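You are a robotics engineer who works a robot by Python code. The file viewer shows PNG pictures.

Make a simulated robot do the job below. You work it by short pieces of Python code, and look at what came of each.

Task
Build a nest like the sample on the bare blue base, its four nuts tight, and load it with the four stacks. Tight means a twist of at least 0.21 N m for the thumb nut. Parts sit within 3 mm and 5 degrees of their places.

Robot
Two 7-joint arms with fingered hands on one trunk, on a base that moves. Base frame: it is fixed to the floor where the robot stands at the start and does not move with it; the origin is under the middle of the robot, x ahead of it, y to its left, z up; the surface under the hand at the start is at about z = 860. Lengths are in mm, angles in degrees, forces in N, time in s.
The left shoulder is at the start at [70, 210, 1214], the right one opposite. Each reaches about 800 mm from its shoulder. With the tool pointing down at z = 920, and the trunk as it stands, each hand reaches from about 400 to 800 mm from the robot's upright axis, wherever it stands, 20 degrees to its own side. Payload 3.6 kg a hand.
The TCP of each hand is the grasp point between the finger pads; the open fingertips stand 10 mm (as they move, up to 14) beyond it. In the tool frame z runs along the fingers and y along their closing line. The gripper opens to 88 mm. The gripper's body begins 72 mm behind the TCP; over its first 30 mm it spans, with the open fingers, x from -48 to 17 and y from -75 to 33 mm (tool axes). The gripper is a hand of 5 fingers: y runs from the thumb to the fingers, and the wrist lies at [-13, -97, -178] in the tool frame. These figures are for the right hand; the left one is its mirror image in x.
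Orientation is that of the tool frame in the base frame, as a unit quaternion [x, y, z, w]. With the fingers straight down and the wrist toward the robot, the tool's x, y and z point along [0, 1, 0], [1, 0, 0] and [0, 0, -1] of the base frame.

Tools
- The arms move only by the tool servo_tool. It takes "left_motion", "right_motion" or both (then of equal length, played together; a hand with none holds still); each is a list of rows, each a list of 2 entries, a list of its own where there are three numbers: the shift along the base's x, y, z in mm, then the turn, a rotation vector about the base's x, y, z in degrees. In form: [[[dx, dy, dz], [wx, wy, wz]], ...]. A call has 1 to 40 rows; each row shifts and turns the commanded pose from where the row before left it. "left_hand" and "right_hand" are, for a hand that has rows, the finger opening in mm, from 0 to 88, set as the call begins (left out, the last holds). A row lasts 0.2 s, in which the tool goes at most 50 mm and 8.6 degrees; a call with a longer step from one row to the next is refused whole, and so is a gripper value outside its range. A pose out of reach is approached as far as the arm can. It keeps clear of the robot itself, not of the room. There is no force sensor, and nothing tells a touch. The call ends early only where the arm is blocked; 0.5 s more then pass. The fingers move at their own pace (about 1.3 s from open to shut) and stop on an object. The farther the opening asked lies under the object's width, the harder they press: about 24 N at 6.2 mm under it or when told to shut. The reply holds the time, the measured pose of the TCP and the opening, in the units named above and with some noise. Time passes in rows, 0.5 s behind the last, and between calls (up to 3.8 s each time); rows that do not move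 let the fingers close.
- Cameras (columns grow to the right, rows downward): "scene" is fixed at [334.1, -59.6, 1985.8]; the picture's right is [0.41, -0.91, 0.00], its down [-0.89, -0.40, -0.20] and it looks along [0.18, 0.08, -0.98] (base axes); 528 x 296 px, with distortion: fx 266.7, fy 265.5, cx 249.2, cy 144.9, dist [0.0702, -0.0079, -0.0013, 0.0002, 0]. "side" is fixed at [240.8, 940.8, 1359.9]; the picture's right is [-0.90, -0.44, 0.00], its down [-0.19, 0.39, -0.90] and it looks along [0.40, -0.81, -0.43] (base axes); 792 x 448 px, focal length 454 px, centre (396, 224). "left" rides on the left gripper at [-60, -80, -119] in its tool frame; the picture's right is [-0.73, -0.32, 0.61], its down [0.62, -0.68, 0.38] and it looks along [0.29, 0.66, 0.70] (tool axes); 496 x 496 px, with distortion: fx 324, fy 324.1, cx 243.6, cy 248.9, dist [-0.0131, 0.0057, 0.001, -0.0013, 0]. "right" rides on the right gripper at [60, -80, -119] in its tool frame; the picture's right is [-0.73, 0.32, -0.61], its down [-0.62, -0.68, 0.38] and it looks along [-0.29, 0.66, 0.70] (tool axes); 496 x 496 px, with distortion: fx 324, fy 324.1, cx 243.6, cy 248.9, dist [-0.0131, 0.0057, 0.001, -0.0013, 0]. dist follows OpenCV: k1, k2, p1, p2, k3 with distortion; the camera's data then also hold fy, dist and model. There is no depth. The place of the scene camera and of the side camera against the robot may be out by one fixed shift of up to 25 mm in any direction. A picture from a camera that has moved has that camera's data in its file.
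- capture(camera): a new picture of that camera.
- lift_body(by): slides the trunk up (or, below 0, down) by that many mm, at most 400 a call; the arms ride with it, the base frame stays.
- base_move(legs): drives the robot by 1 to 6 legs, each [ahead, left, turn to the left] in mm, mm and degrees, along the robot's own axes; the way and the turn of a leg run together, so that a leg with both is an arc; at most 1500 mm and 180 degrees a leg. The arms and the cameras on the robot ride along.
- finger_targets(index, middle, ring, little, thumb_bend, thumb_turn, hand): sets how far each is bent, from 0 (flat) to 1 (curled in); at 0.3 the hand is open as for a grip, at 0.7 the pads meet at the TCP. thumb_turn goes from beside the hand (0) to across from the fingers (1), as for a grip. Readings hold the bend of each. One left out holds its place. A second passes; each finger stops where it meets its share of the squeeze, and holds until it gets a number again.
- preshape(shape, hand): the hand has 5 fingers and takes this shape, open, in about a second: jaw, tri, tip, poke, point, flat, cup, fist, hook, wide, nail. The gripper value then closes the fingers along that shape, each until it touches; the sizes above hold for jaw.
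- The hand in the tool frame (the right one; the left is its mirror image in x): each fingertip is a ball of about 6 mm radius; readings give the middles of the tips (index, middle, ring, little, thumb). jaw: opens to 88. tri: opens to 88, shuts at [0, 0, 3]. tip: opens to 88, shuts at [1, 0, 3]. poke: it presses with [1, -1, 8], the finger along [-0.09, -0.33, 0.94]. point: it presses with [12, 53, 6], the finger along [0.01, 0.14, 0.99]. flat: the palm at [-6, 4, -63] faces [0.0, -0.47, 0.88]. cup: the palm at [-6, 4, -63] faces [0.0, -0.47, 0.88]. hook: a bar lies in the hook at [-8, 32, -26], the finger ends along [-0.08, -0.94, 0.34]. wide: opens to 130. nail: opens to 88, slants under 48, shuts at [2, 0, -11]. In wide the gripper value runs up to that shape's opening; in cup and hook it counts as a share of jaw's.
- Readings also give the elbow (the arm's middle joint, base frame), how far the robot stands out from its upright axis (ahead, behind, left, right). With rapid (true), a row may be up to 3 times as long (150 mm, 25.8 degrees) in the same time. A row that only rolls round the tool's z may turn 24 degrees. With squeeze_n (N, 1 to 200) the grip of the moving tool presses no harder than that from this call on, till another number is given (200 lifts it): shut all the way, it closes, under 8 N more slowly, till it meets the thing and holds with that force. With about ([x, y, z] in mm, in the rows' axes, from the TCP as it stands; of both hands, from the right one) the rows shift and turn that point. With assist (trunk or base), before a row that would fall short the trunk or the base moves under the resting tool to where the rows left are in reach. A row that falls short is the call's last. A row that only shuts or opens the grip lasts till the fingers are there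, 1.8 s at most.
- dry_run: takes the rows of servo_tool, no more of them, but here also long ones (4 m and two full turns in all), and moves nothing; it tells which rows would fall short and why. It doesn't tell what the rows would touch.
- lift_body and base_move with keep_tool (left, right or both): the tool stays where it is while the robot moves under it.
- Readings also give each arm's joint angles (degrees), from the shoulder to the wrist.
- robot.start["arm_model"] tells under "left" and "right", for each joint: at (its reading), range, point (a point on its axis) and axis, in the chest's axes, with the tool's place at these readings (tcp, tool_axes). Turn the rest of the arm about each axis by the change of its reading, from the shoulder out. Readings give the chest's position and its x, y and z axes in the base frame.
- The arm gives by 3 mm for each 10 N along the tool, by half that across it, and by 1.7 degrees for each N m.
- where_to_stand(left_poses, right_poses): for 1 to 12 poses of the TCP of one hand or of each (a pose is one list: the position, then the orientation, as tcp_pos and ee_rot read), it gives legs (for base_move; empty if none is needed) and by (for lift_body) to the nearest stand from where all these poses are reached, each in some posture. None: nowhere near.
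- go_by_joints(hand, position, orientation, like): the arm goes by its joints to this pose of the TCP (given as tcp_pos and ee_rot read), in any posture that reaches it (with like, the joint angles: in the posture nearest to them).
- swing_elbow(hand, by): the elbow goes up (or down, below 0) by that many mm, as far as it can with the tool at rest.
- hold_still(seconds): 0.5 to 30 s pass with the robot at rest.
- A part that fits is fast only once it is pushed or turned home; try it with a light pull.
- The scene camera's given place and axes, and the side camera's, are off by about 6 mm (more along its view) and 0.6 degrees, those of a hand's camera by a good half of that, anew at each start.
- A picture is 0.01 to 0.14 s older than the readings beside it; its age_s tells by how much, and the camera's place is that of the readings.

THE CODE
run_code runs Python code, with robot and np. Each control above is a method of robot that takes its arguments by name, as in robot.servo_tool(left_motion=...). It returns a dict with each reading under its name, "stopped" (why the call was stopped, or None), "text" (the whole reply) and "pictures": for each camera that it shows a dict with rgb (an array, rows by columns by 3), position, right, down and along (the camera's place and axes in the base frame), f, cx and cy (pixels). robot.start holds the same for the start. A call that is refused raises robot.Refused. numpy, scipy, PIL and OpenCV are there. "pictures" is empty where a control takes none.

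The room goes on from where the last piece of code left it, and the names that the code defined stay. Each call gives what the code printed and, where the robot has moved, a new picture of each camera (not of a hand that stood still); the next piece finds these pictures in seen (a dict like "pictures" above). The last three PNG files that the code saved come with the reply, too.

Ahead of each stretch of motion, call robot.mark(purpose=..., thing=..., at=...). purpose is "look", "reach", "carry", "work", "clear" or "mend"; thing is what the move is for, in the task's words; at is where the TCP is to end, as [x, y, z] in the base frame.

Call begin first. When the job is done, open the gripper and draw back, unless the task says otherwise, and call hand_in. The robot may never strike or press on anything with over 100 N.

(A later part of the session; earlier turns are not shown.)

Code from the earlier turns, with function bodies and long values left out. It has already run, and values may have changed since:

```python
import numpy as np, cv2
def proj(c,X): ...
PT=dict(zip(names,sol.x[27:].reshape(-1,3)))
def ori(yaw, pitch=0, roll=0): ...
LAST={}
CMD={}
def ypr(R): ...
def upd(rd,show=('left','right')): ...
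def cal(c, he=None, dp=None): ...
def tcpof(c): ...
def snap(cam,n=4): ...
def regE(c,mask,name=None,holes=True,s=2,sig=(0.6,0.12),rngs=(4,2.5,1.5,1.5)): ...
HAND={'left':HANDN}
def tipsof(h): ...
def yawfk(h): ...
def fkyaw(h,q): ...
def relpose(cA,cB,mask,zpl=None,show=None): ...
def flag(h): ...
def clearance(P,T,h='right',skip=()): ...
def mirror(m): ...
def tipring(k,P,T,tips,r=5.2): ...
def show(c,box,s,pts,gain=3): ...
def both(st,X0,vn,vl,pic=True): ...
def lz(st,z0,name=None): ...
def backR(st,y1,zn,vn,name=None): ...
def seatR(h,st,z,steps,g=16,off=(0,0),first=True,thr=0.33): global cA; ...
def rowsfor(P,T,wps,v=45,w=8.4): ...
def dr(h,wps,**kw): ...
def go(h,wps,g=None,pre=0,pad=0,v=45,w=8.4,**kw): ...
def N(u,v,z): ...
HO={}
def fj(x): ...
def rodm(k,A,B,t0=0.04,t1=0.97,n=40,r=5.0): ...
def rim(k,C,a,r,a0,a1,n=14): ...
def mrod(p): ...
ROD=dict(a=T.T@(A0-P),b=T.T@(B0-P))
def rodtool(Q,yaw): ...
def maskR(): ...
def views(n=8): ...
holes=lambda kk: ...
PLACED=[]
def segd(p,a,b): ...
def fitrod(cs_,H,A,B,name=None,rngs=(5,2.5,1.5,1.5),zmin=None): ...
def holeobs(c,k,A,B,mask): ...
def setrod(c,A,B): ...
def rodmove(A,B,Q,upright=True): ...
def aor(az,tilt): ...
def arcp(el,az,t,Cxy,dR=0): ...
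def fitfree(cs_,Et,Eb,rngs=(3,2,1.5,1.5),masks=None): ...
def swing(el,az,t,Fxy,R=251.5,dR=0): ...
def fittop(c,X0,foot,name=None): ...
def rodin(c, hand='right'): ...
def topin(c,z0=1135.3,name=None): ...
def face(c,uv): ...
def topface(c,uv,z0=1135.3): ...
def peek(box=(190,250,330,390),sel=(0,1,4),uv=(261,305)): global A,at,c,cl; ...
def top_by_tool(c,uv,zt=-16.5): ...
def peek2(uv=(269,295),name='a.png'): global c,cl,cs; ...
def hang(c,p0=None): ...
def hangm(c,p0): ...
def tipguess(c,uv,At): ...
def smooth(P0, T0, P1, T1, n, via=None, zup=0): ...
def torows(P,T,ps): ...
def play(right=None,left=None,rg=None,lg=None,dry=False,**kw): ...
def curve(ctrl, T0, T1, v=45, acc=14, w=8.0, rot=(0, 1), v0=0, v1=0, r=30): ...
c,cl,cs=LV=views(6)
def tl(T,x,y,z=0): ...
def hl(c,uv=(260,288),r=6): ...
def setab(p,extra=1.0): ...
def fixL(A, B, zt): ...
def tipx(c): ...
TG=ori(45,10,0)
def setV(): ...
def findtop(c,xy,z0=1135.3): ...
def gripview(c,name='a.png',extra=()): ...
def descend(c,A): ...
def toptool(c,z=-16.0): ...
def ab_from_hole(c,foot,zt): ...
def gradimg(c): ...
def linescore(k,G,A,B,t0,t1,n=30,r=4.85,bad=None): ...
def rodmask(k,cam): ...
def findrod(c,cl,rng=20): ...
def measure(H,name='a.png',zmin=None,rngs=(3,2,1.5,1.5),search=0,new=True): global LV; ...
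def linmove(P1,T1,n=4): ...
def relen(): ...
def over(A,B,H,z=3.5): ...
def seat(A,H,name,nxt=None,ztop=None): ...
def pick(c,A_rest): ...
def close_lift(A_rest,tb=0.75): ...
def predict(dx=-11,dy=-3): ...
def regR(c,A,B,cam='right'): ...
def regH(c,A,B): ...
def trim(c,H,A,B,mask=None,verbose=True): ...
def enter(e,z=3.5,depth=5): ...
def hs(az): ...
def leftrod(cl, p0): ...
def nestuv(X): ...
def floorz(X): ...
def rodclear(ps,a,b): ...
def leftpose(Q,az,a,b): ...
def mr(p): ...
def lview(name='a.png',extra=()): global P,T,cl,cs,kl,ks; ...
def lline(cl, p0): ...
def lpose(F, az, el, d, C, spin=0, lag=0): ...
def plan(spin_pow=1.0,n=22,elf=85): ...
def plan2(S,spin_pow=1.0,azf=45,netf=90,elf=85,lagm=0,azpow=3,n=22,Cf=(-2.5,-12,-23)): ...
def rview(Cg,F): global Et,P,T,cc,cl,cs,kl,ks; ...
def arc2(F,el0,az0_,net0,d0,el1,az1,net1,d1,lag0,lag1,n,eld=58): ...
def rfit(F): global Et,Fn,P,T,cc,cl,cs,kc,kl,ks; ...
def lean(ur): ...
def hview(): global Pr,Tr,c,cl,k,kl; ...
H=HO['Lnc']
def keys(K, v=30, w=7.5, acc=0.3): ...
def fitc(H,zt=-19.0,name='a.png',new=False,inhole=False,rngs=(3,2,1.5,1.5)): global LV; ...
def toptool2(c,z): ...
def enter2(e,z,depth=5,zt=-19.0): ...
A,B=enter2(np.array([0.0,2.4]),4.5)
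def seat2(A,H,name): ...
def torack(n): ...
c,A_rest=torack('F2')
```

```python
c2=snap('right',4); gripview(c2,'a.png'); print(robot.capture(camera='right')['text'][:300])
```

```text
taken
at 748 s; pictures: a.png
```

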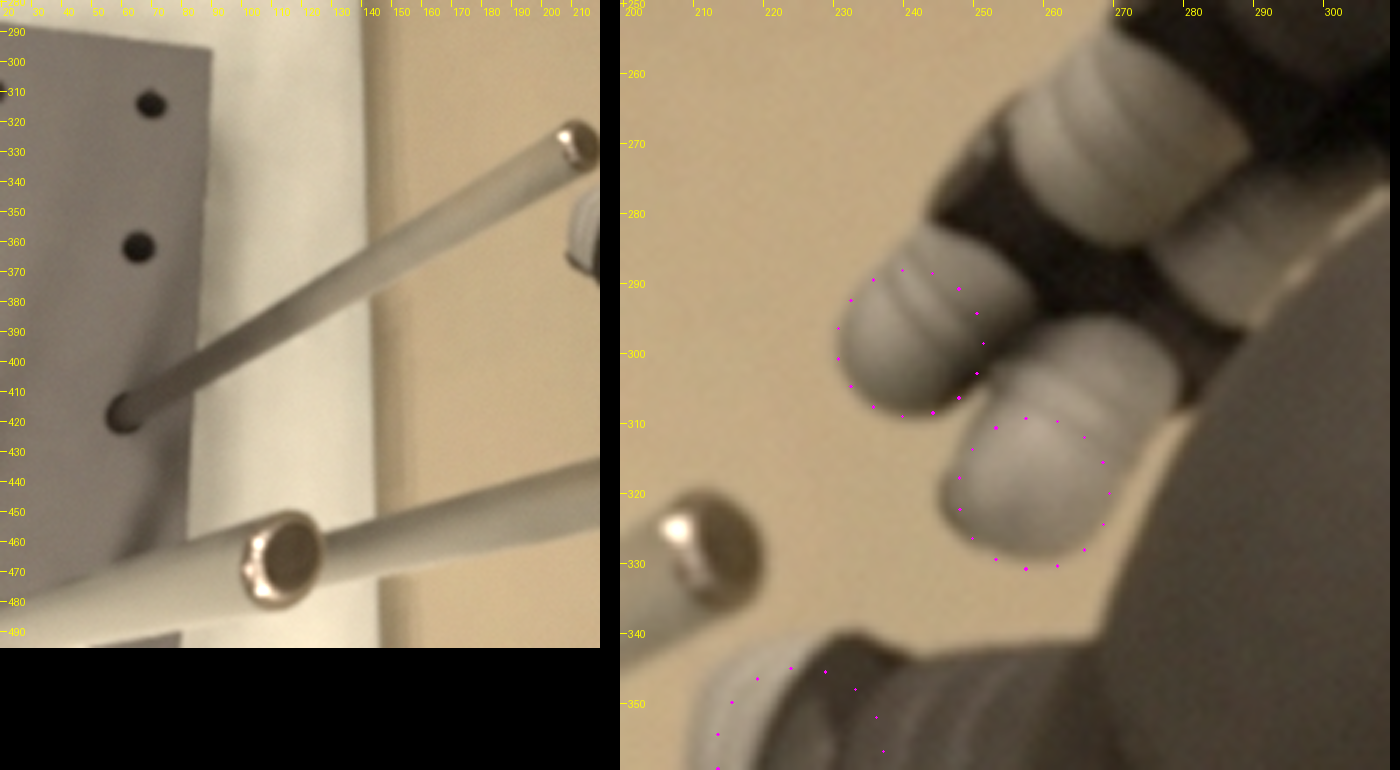

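```python
def pick2(c,A_rest):
    P,T=tcpof(c); P0,T0=CMD['right']; fy=T0[:,1]*[1,1,0]; fy/=np.linalg.norm(fy)
    d=(A_rest-T@np.array([-1.0,1.0,-18.0]))-P; dxy=d*[1,1,0]; dz=d*[0,0,1]
    play([(P0+dxy*0.7+dz*0.15,T0),(P0+dxy+dz*0.4,T0),(P0+dxy+dz*0.72,T0),(P0+dxy+dz*0.95,T0),(P0+dxy+dz-fy*4,T0),(P0+dxy+dz-fy*6.5,T0)])
    c=snap('right',4); P,T=tcpof(c); rest=T.T@(A_rest-P); at=toptool(c,rest[2]); print('  seated',hl(c,(260,297)),at,rest.round(1),tipsof('right'),LAST['rd']['right_bend'])
    gripview(c,'c.png')
    if not(-2.1<at[0]<1.2 and 0.5<at[1]<7 and LAST['rd']['right_bend'][1]<0.715): raise RuntimeError('not seated')
    return close_lift(A_rest)
c=pick2(c,A_rest)
```

```text
t=750.1 right pos [ 661.1 -285.8 1118. ] ypr [44.89 10.12 -0.14] gap 15.9 err [-1.1  1.6  1.4] rot [-0.02 -0.19 -0.11]
  seated [261.03 298.62] [ -0.82   2.9  -16.94] [ -1.4   6.7 -16.9] [[1.5, 9.6, 3.4], [-8.4, 8.3, 3.1], [-1.6, -21.0, 1.8]] [0.66, 0.69, 0.95, 0.96, 0.6, 1.0]
   [[0.3, 18.7, 5.1], [-9.2, 6.3, 1.7], [6.0, 6.8, -1.7]]
  gripped [266.1  279.46] [ -0.05  13.61 -16.87] [ -1.47   8.91 -16.87]
t=752.8 right pos [ 658.5 -289.7 1148.9] ypr [44.89  9.87 -0.13] gap 0.0 err [-1.4  2.   0.3] rot [-0.18  0.   -0.11]
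  lifted [259.91 285.87] [ 11.09   6.72 -16.87] [[0.3, 18.7, 5.1], [-9.7, 9.8, 4.2], [8.2, 14.8, -6.7]]
Traceback (most recent call last):
  File "code312", line 9, in <module>
    c=pick2(c,A_rest)
  File "code312", line 8, in pick2
    return close_lift(A_rest)
  File "code251", line 9, in close_lift
    if np.linalg.norm(hl(c)-h0)>2.5: raise RuntimeError('slipped')
                                     ^^^^^^^^^^^^^^^^^^^^^^^^^^^^^
RuntimeError: slipped
at 753 s; pictures: scene, right, side, c.png, b.png, a.png
```

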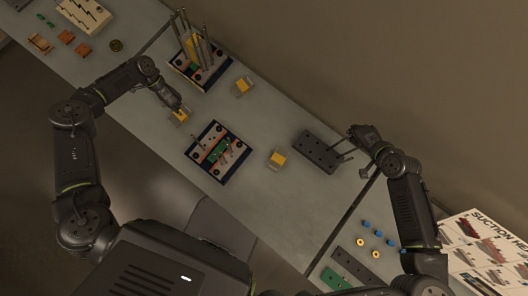

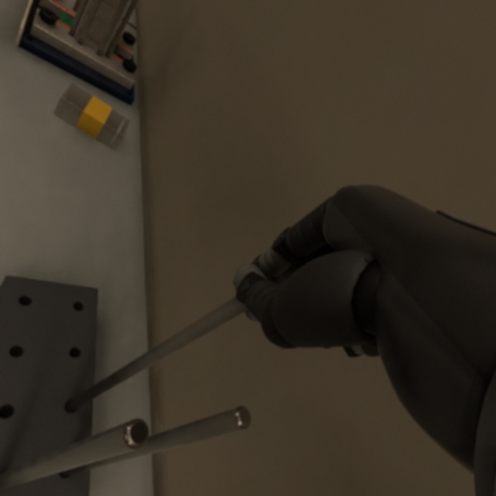

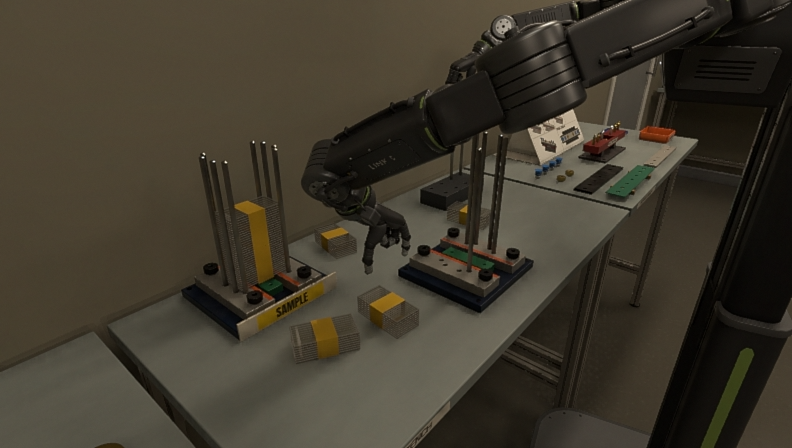

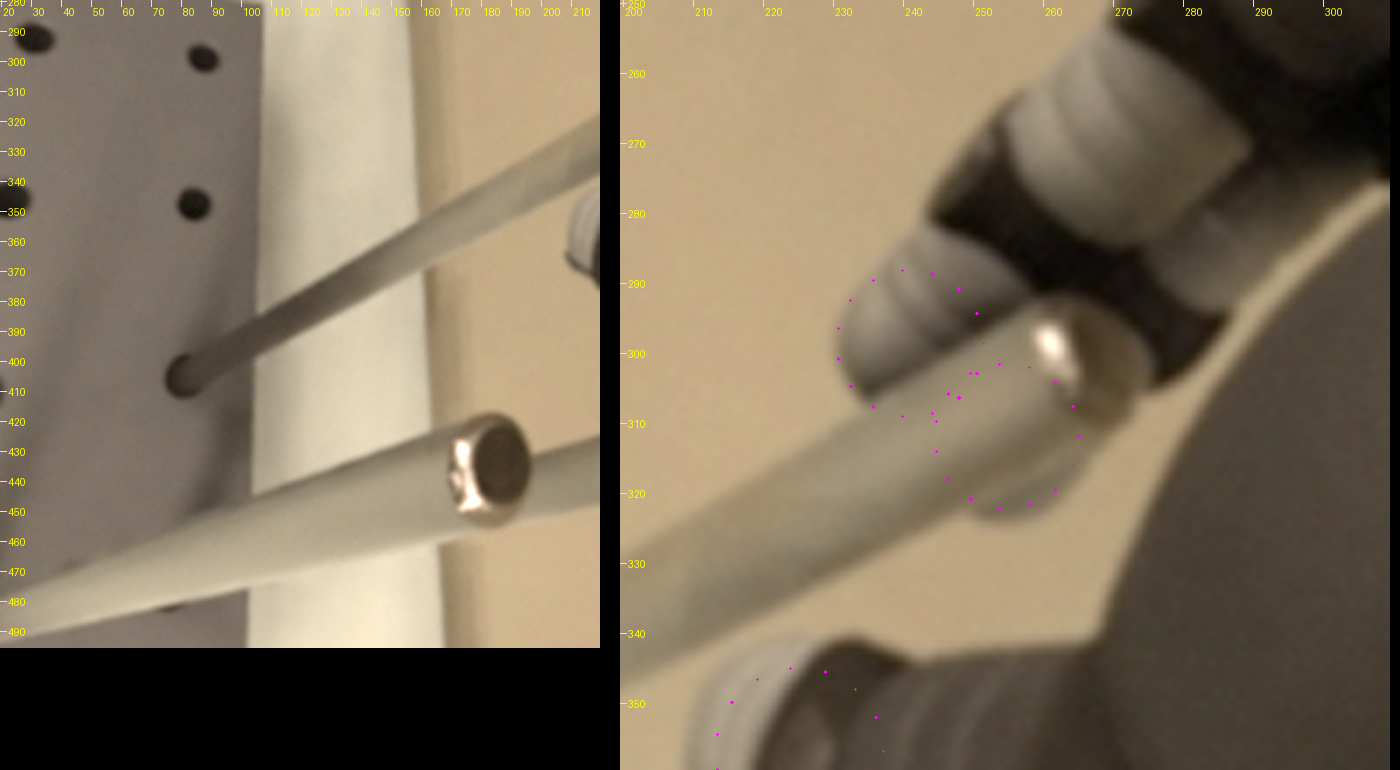

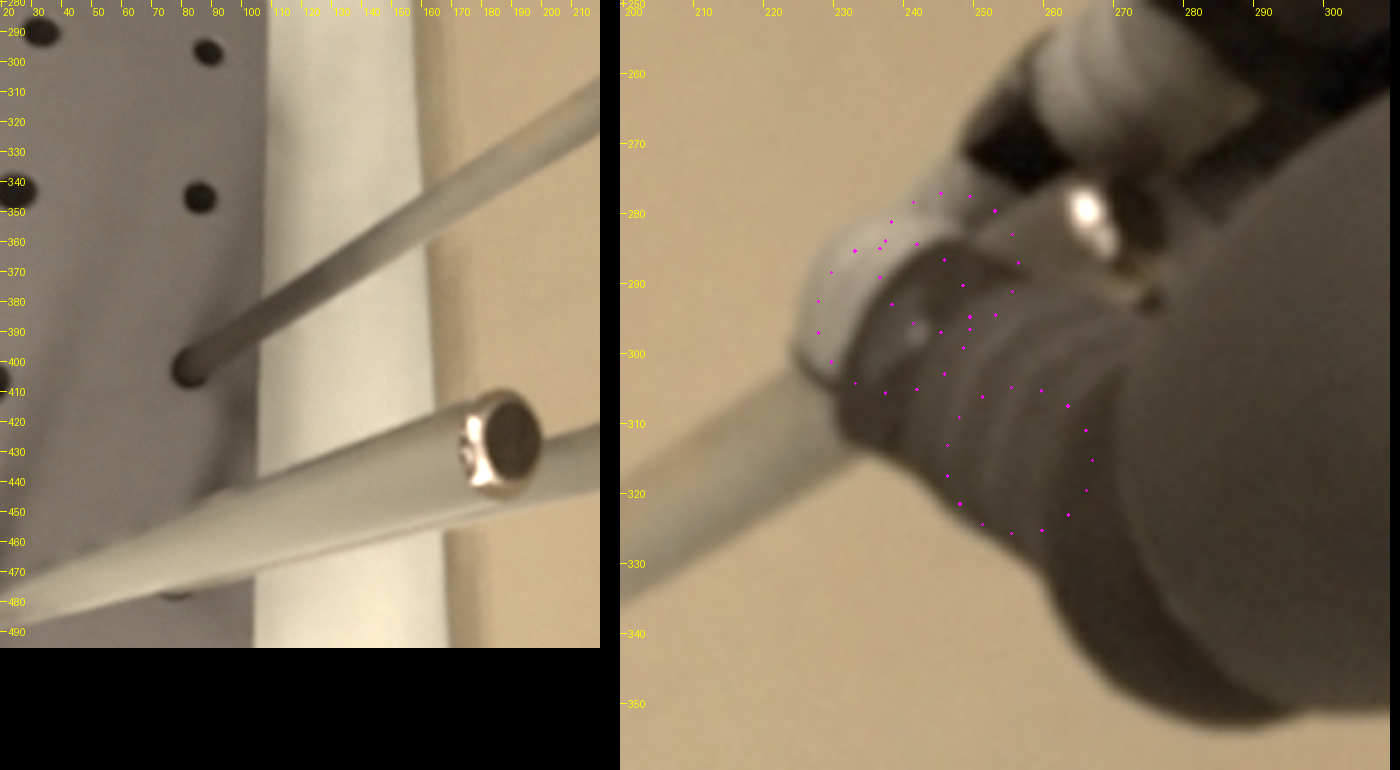

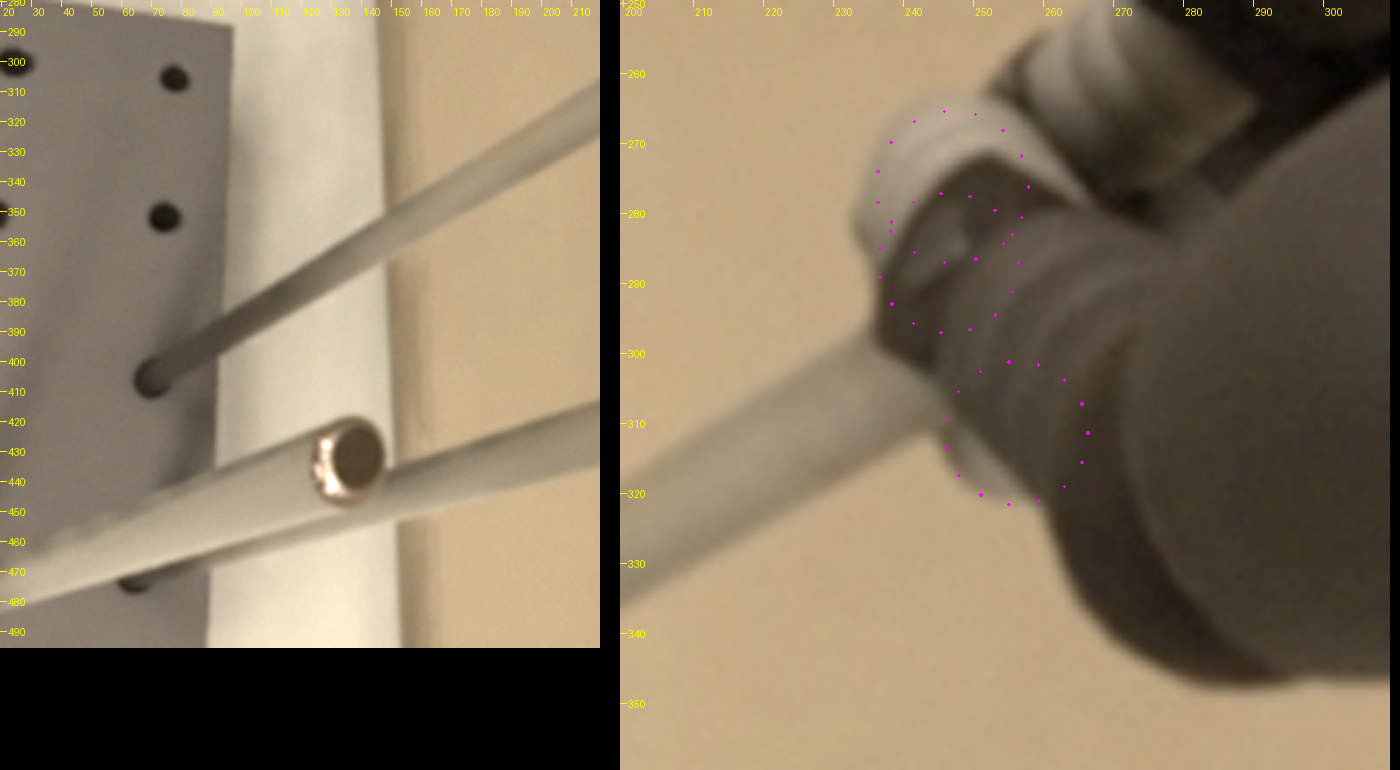

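```python
print(LAST['rd']['right_bend'])
P0,T0=CMD['right']; fy=T0[:,1]*[1,1,0]; fy/=np.linalg.norm(fy)
robot.mark(purpose='mend',thing='rod',at=(P0+[0,0,-32]).round(0).tolist())
play([(P0+[0,0,-8],T0),(P0+fy*2+[0,0,-20],T0),(P0+fy*4+[0,0,-29],T0),(P0+fy*5+[0,0,-32],T0)])
rd=robot.finger_targets(thumb_bend=0.62,hand='right'); upd(rd,[])
c=snap('right',4); P,T=tcpof(c); rest=T.T@(A_rest-P); at=toptool(c,rest[2]); print('  seated',hl(c,(260,297)),at,rest.round(1),tipsof('right'),LAST['rd']['right_bend']); gripview(c,'c.png')
```

```text
[0.56, 0.66, 0.95, 0.96, 0.84, 1.0]
t=753.9 right pos [ 662.1 -285.5 1118.8] ypr [44.89  9.87 -0.13] gap 0.0 err [-1.4  2.6  2.2] rot [-0.18  0.   -0.11]
  seated [258.3 289.4] [  1.34   7.06 -15.64] [ -0.4   8.6 -15.6] [[0.2, 17.4, 4.6], [-10.1, 9.2, 4.1], [2.7, -15.7, 2.9]] [0.58, 0.67, 0.95, 0.96, 0.61, 1.0]
at 756 s; pictures: scene, right, side, c.png
```

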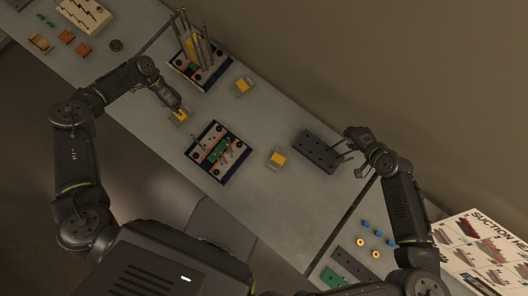

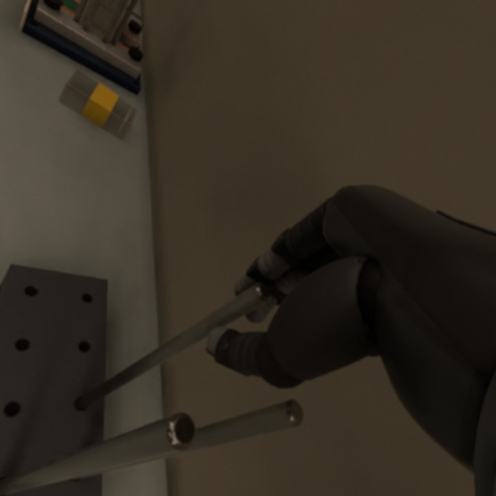

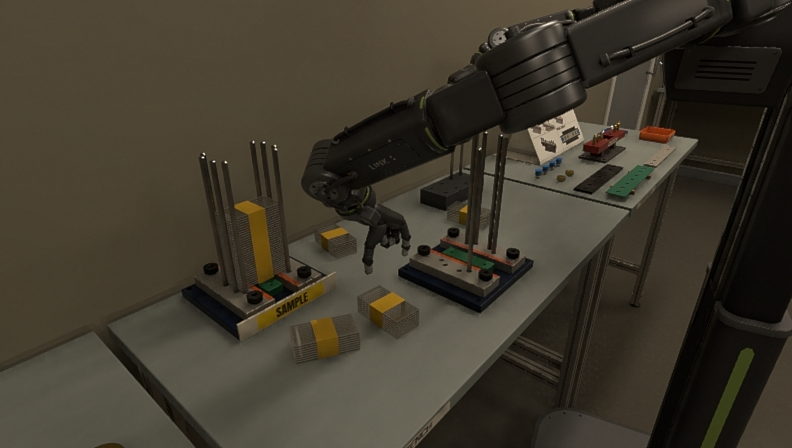

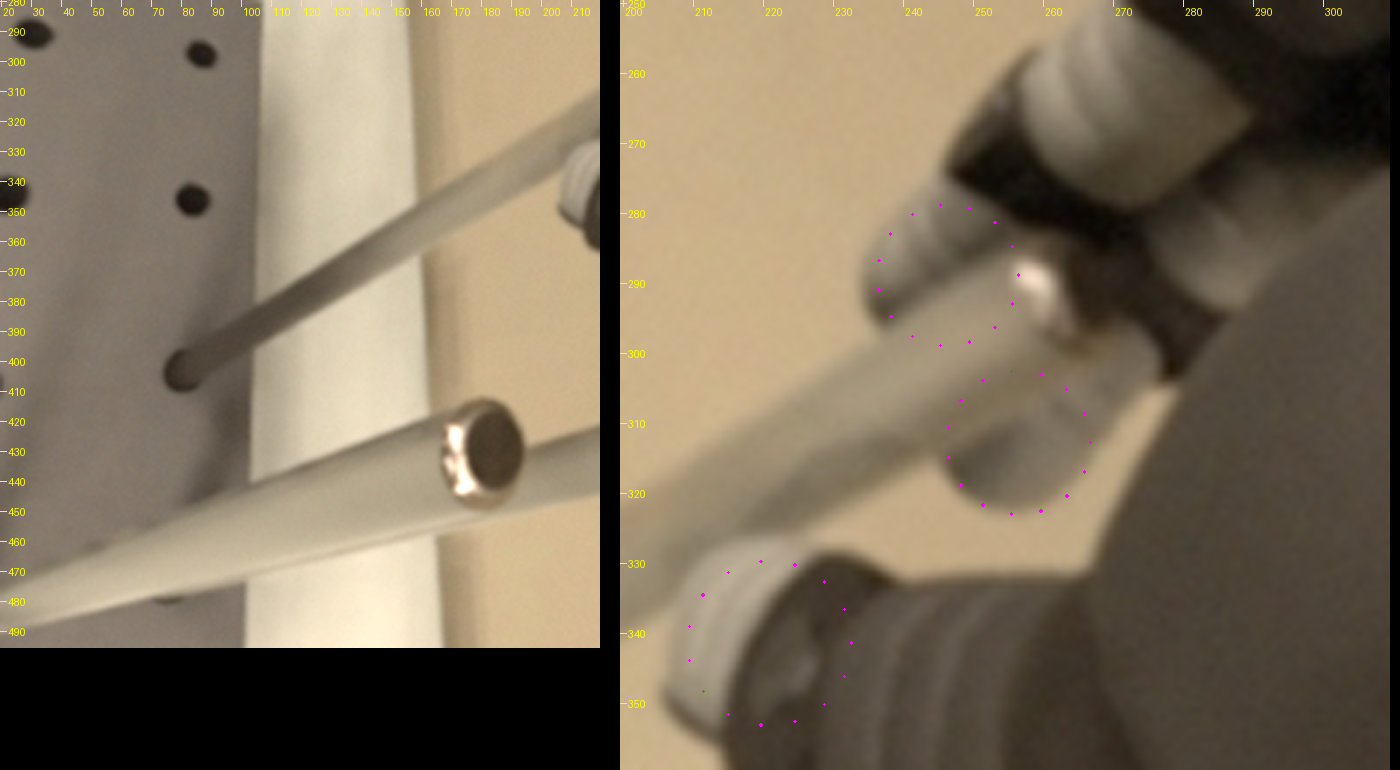

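```python
P0,T0=CMD['right']; d=T0@np.array([-0.2,2.4,1.4])
play([(P0+d*0.6,T0),(P0+d,T0)])
rd=robot.finger_targets(index=0.665,middle=0.685,hand='right'); upd(rd,[])
c=snap('right',4); P,T=tcpof(c); rest=T.T@(A_rest-P); at=toptool(c,rest[2]); print('  seated',hl(c,(260,297)),at,rest.round(1),tipsof('right'),LAST['rd']['right_bend']); gripview(c,'c.png')
```

```text
t=756.3 right pos [ 664.7 -284.5 1116.2] ypr [44.9   9.93  0.02] gap 18.0 err [-0.7  1.9  0.6] rot [-0.03  0.07 -0.1 ]
  seated [259.77 292.65] [  0.7    5.23 -16.75] [  1.3   5.  -16.7] [[5.5, 10.3, 3.6], [-8.9, 9.2, 4.7], [2.2, -16.0, 2.3]] [0.66, 0.67, 0.95, 0.96, 0.61, 1.0]
at 757 s; pictures: scene, right, side, c.png
```

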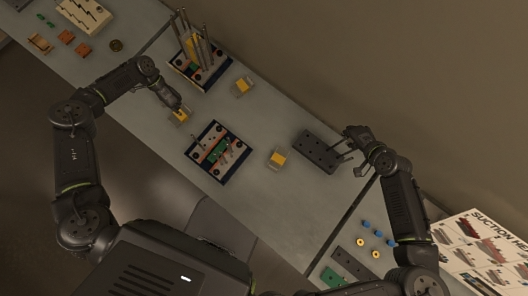

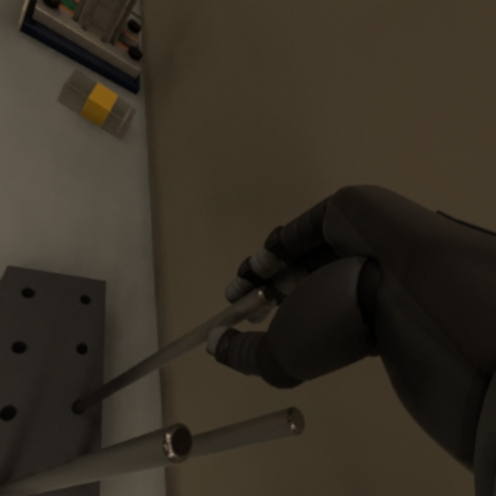

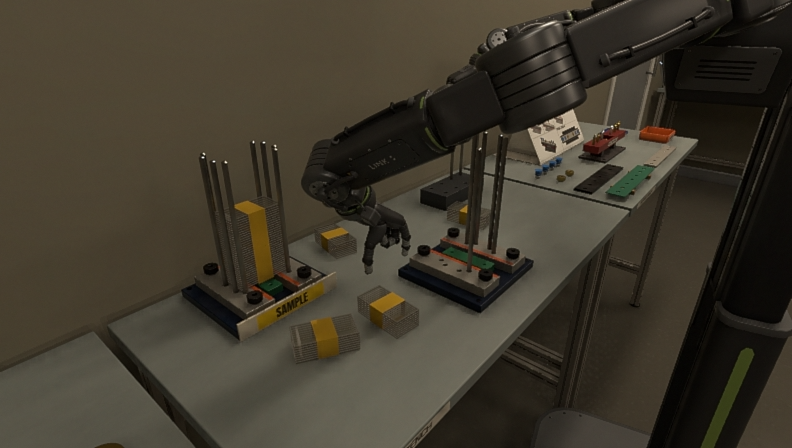

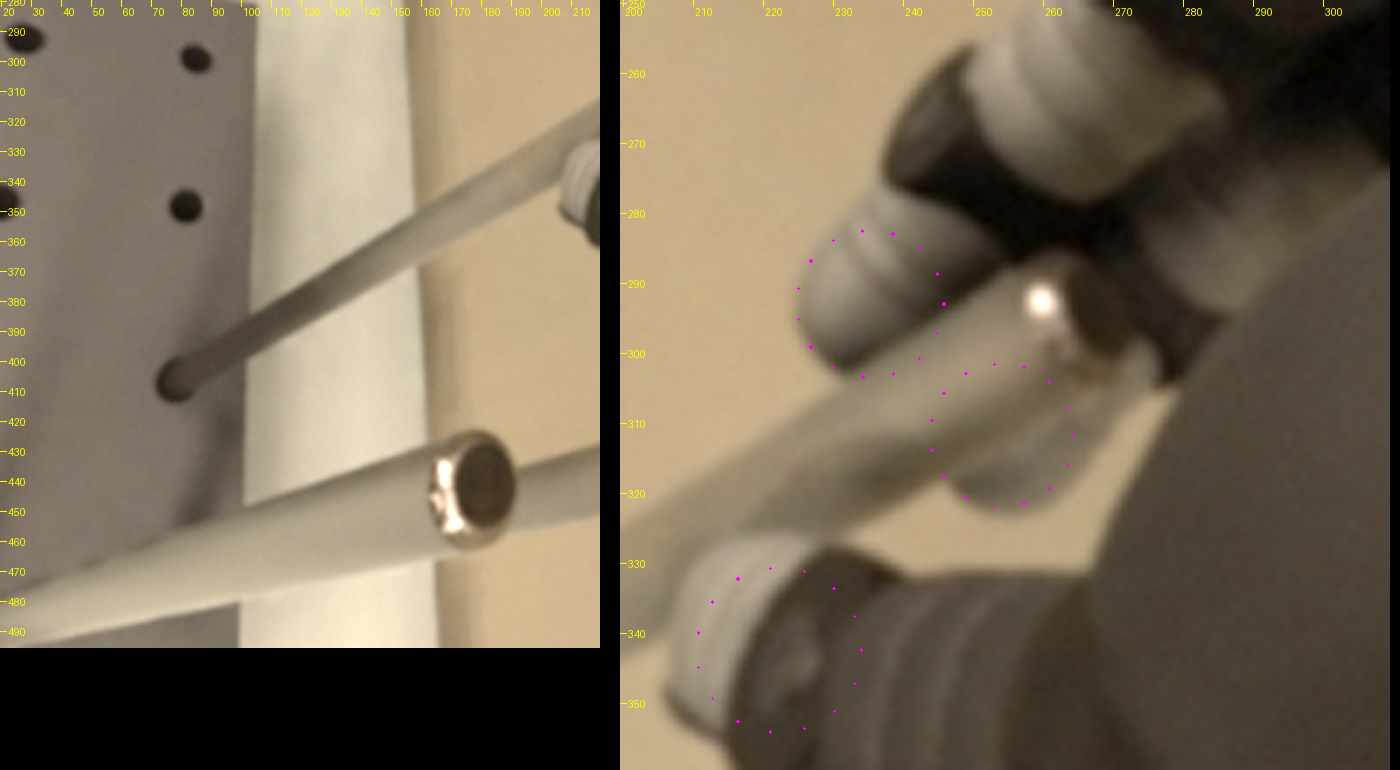

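```python
P0,T0=CMD['right']; fy=T0[:,1]*[1,1,0]; fy/=np.linalg.norm(fy)
play([(P0+fy*1.5+[0,0,6],T0),(P0+fy*2+[0,0,20],T0),(P0+fy*2+[0,0,32],T0)])
P0,T0=CMD['right']; play([(P0,T0)]*3,rg=8); print(tipsof('right'),LAST['rd']['right_bend'])
setV()
c=snap('right',6); A_rest,at=findtop(c,PT['fF2']); gripview(c,'a.png',[proj(cal(c),A_rest)])
```

```text
t=758.3 right pos [ 664.8 -283.4 1147.2] ypr [44.89  9.97 -0.08] gap 11.2 err [-2.1  1.6 -0.4] rot [-0.08 -0.04 -0.11]
t=759.3 right pos [ 665.  -283.2 1147.1] ypr [44.89  9.97 -0.08] gap 8.1 err [-1.9  1.8 -0.5] rot [-0.08 -0.04 -0.11]
[[2.0, 8.4, 2.9], [-7.2, -3.5, -39.6], [-0.2, -8.9, 1.8]] [0.68, 0.93, 0.95, 0.96, 0.66, 1.0]
  V [0.65, 0.73, 0.95, 0.96, 0.6, 1.0] [[-0.5, 10.6, 3.2], [-9.3, 3.0, -3.4], [-0.6, -21.2, 1.7]]
  face [222.08 324.26] top [ 666.02 -282.53 1135.3 ] in tool [ 0.48 -2.21 13.83] hand-cmd [-0.69  2.    1.68]
at 762 s; pictures: scene, right, side, a.png
```

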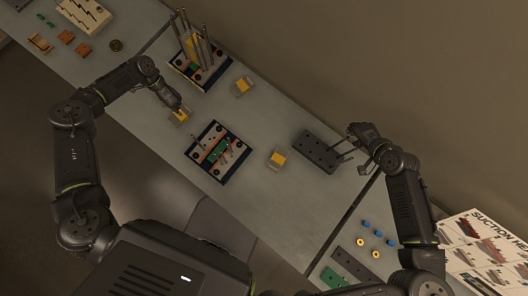

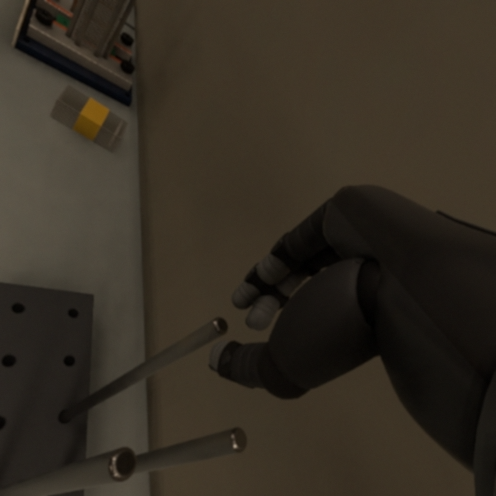

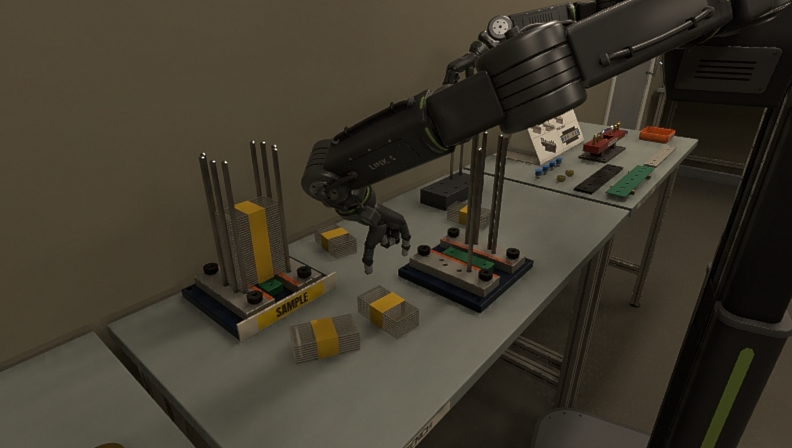

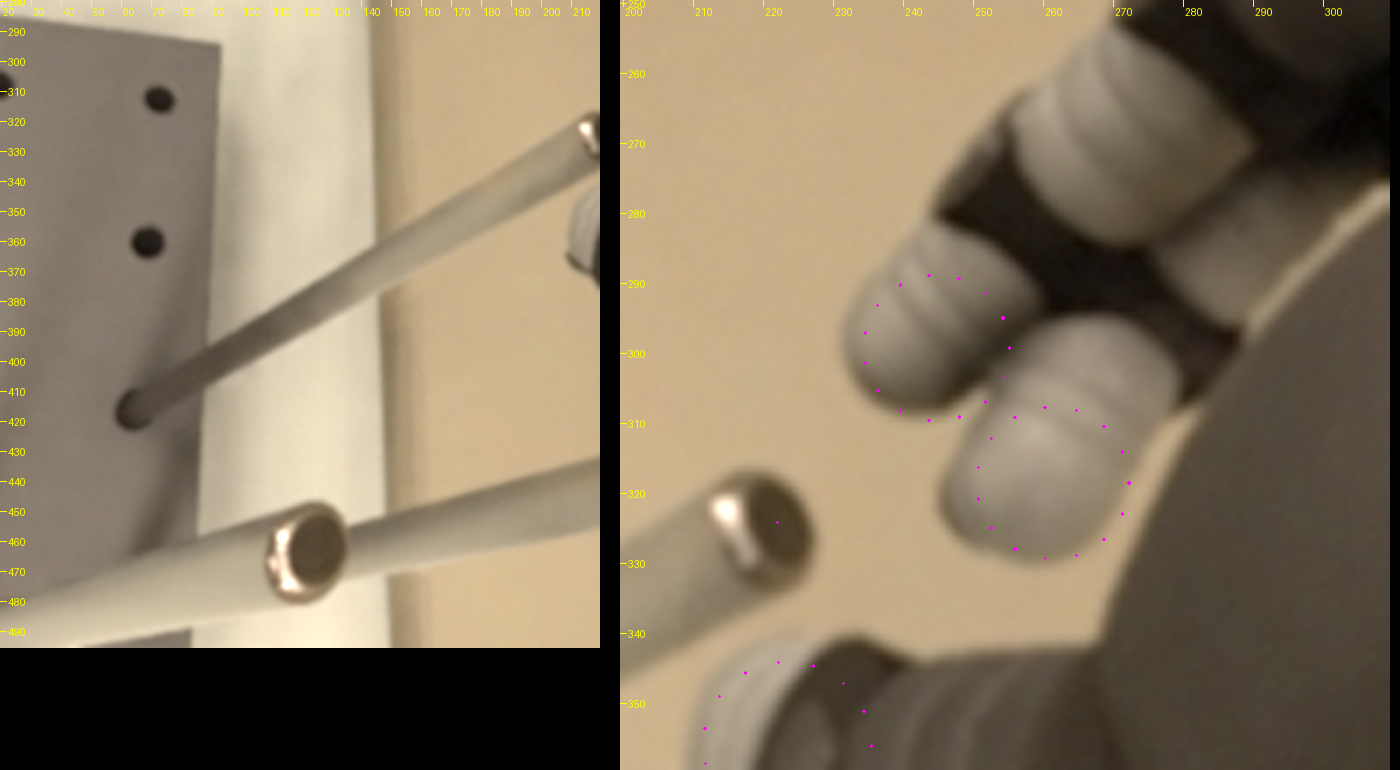

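```python
def pick2(c,A_rest,tb=0.712,x=-0.4):
    P,T=tcpof(c); P0,T0=CMD['right']; fy=T0[:,1]*[1,1,0]; fy/=np.linalg.norm(fy)
    d=(A_rest-T@np.array([x,1.0,-18.4]))-P; dxy=d*[1,1,0]; dz=d*[0,0,1]
    play([(P0+dxy*0.7+dz*0.15,T0),(P0+dxy+dz*0.4,T0),(P0+dxy+dz*0.72,T0),(P0+dxy+dz*0.95,T0),(P0+dxy+dz-fy*3.5,T0),(P0+dxy+dz-fy*5.5,T0)])
    c=snap('right',4); P,T=tcpof(c); rest=T.T@(A_rest-P); at=toptool(c,rest[2]); print('  seated',hl(c,(260,297)),at,rest.round(1),tipsof('right'),LAST['rd']['right_bend'])
    gripview(c,'c.png')
    if not(-1.8<at[0]<1.5 and 0.5<at[1]<7 and LAST['rd']['right_bend'][1]<0.715): raise RuntimeError('not seated')
    rd=robot.finger_targets(thumb_bend=tb,hand='right'); upd(rd,[]); print('  ',tipsof('right'),rd['right_bend'])
    c=snap('right',4); P,T=tcpof(c); rest=T.T@(A_rest-P); at=toptool(c,rest[2]); h0=hl(c); print('  gripped',h0,at,rest.round(2)); gripview(c,'b.png')
    if not(-2<at[0]<2.0 and at[1]>5.5 and tipsof('right')[2][1]<3): raise RuntimeError('grip odd')
    robot.mark(purpose='carry',thing='rod',at=(P+[0,0,32]).round(0).tolist())
    P0,T0=CMD['right']; d=T@(rest-at)*[1,1,0]
    play([(P0+d+[0,0,1],T0),(P0+d+[0,0,9],T0),(P0+d+[0,0,22],T0),(P0+d+[0,0,32],T0)])
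    c=snap('right',4); print('  lifted',hl(c),toptool(c,rest[2]),tipsof('right'),LAST['rd']['right_bend']); gripview(c)
    if np.linalg.norm(hl(c)-h0)>2.5: raise RuntimeError('slipped')
    ab_from_hole(c,A_rest,rest[2]); return c
c=pick2(c,A_rest)
```

```text
t=763.7 right pos [ 663.6 -285.1 1117.4] ypr [44.89  9.97 -0.08] gap 16.7 err [-0.6  1.5  2.1] rot [-0.08 -0.04 -0.11]
  seated [260.46 296.42] [ -0.36   3.9  -16.66] [ -0.9   5.4 -16.7] [[-0.1, 10.9, 2.7], [-9.9, 7.6, 2.5], [-0.6, -21.2, 1.7]] [0.65, 0.68, 0.95, 0.96, 0.6, 1.0]
   [[0.9, 15.7, 3.7], [-9.0, 8.7, 3.5], [-0.1, -2.0, 1.3]] [0.59, 0.66, 0.95, 0.96, 0.74, 1.0]
  gripped [263.81 283.9 ] [  0.47  10.4  -17.12] [ -0.71   5.83 -17.12]
t=766.4 right pos [ 660.5 -288.5 1148.2] ypr [44.89  9.97 -0.08] gap 2.7 err [-1.3  2.1  0.9] rot [-0.08 -0.04 -0.11]
  lifted [262.75 284.27] [  0.94   9.82 -17.12] [[0.9, 15.7, 3.7], [-9.0, 8.7, 3.5], [0.6, -1.8, -0.2]] [0.59, 0.66, 0.95, 0.96, 0.74, 1.0]
{'a': array([  0.94,   9.82, -17.12]), 'b': array([  1.6 , -35.29, 248.58])}
at 766 s; pictures: scene, right, side, c.png, b.png, a.png
```

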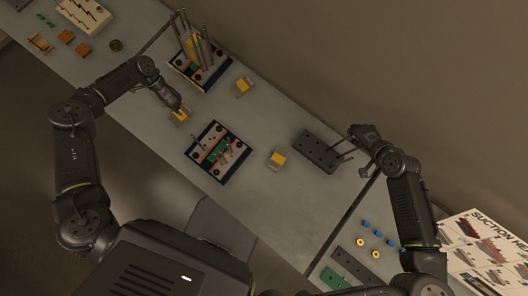

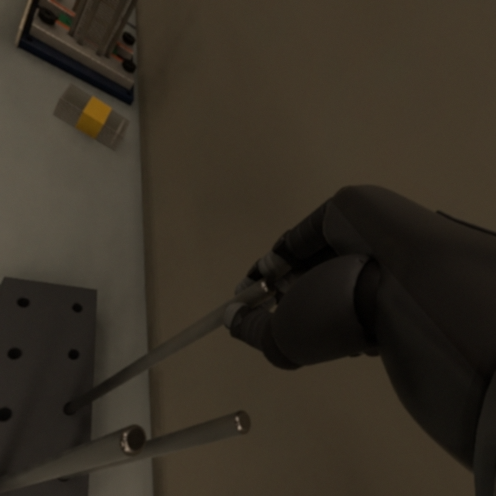

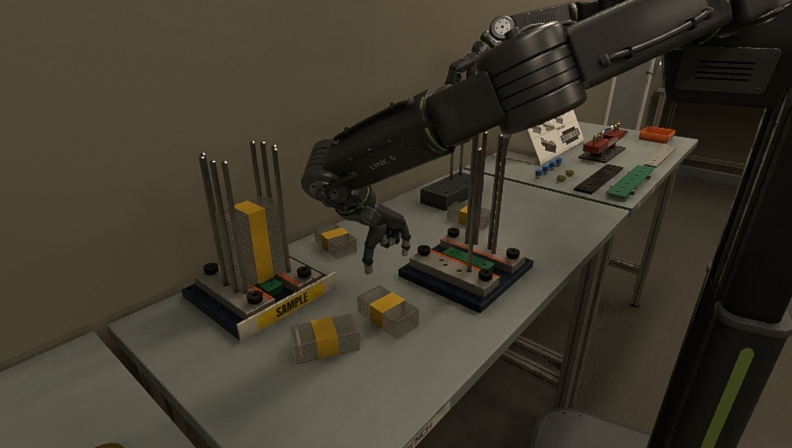

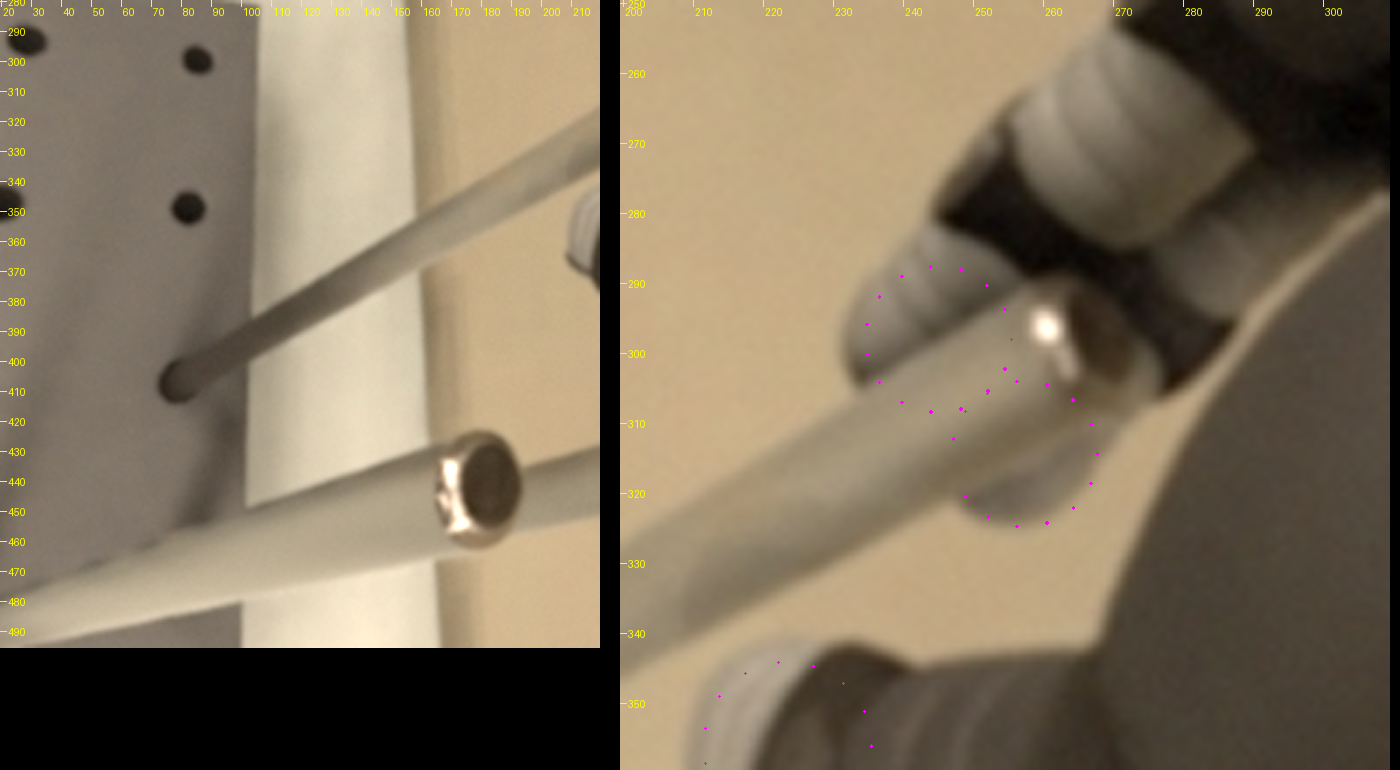

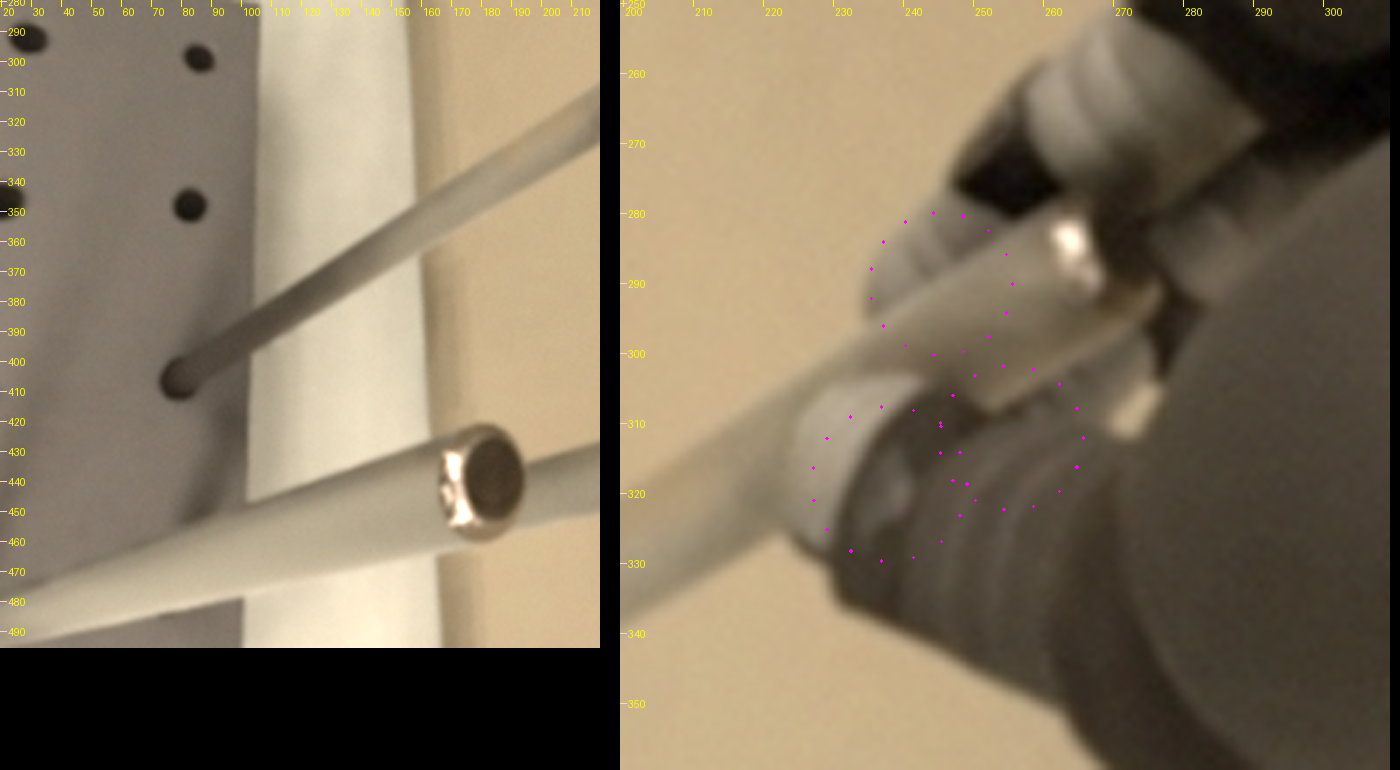

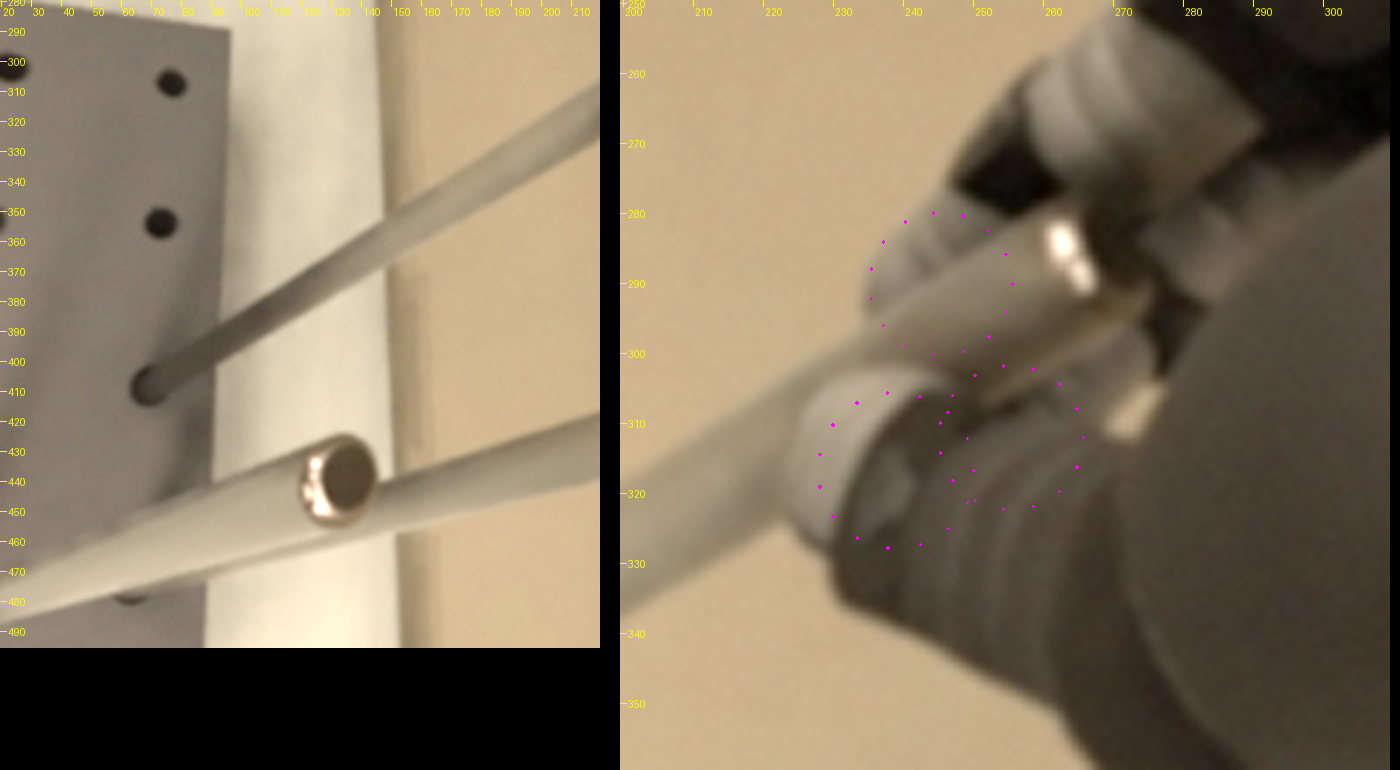

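```python
rd=robot.hold_still(seconds=2); upd(rd,[])
c=snap('right',4); print(hl(c),toptool(c,-17.1),tipsof('right'))
H=HO['Lne']; predict(-4,-3)
P1,T1=rodtool(H+[10,2,18],84); P0,T0=CMD['right']; print(P1,ypr(T1))
rp=curve([P0,P0+[0,0,30],np.array([600,120,P0[2]+32]),P1],T0,T1,v=32,acc=5.5,rot=(0.1,0.85),r=[12,70])
print(len(rp),rodclear(rp,ROD['a'],ROD['b'])); print(play(right=rp,dry=True).split('\n')[0][:200])
Pe,Te=rodtool(H+[0,0,-20],84); print(play(right=rp+[((P1+Pe)/2,Te),(Pe,Te)],dry=True).split('\n')[0][:200])
```

```text
[262.69 284.2 ] [  0.97   9.84 -17.1 ] [[0.9, 15.7, 3.7], [-9.0, 8.7, 3.5], [0.6, -1.8, -0.2]]
[ 484.33  187.21 1166.49] [84.06 10.29  0.71]
24 [(388, 35), (389, 44), (387, 57), (369, 61), (346, 61), (317, 61), (289, 62), (260, 62), (233, 62), (206, 62), (180, 62), (156, 62), (135, 62), (117, 63), (105, 63), (96, 63), (90, 61), (86, 22), (83, 2), (59, 17), (41, 15), (29, 13), (22, 13), (20, 12)]
every row is in reach
every row is in reach
at 768 s; pictures: scene, side
```

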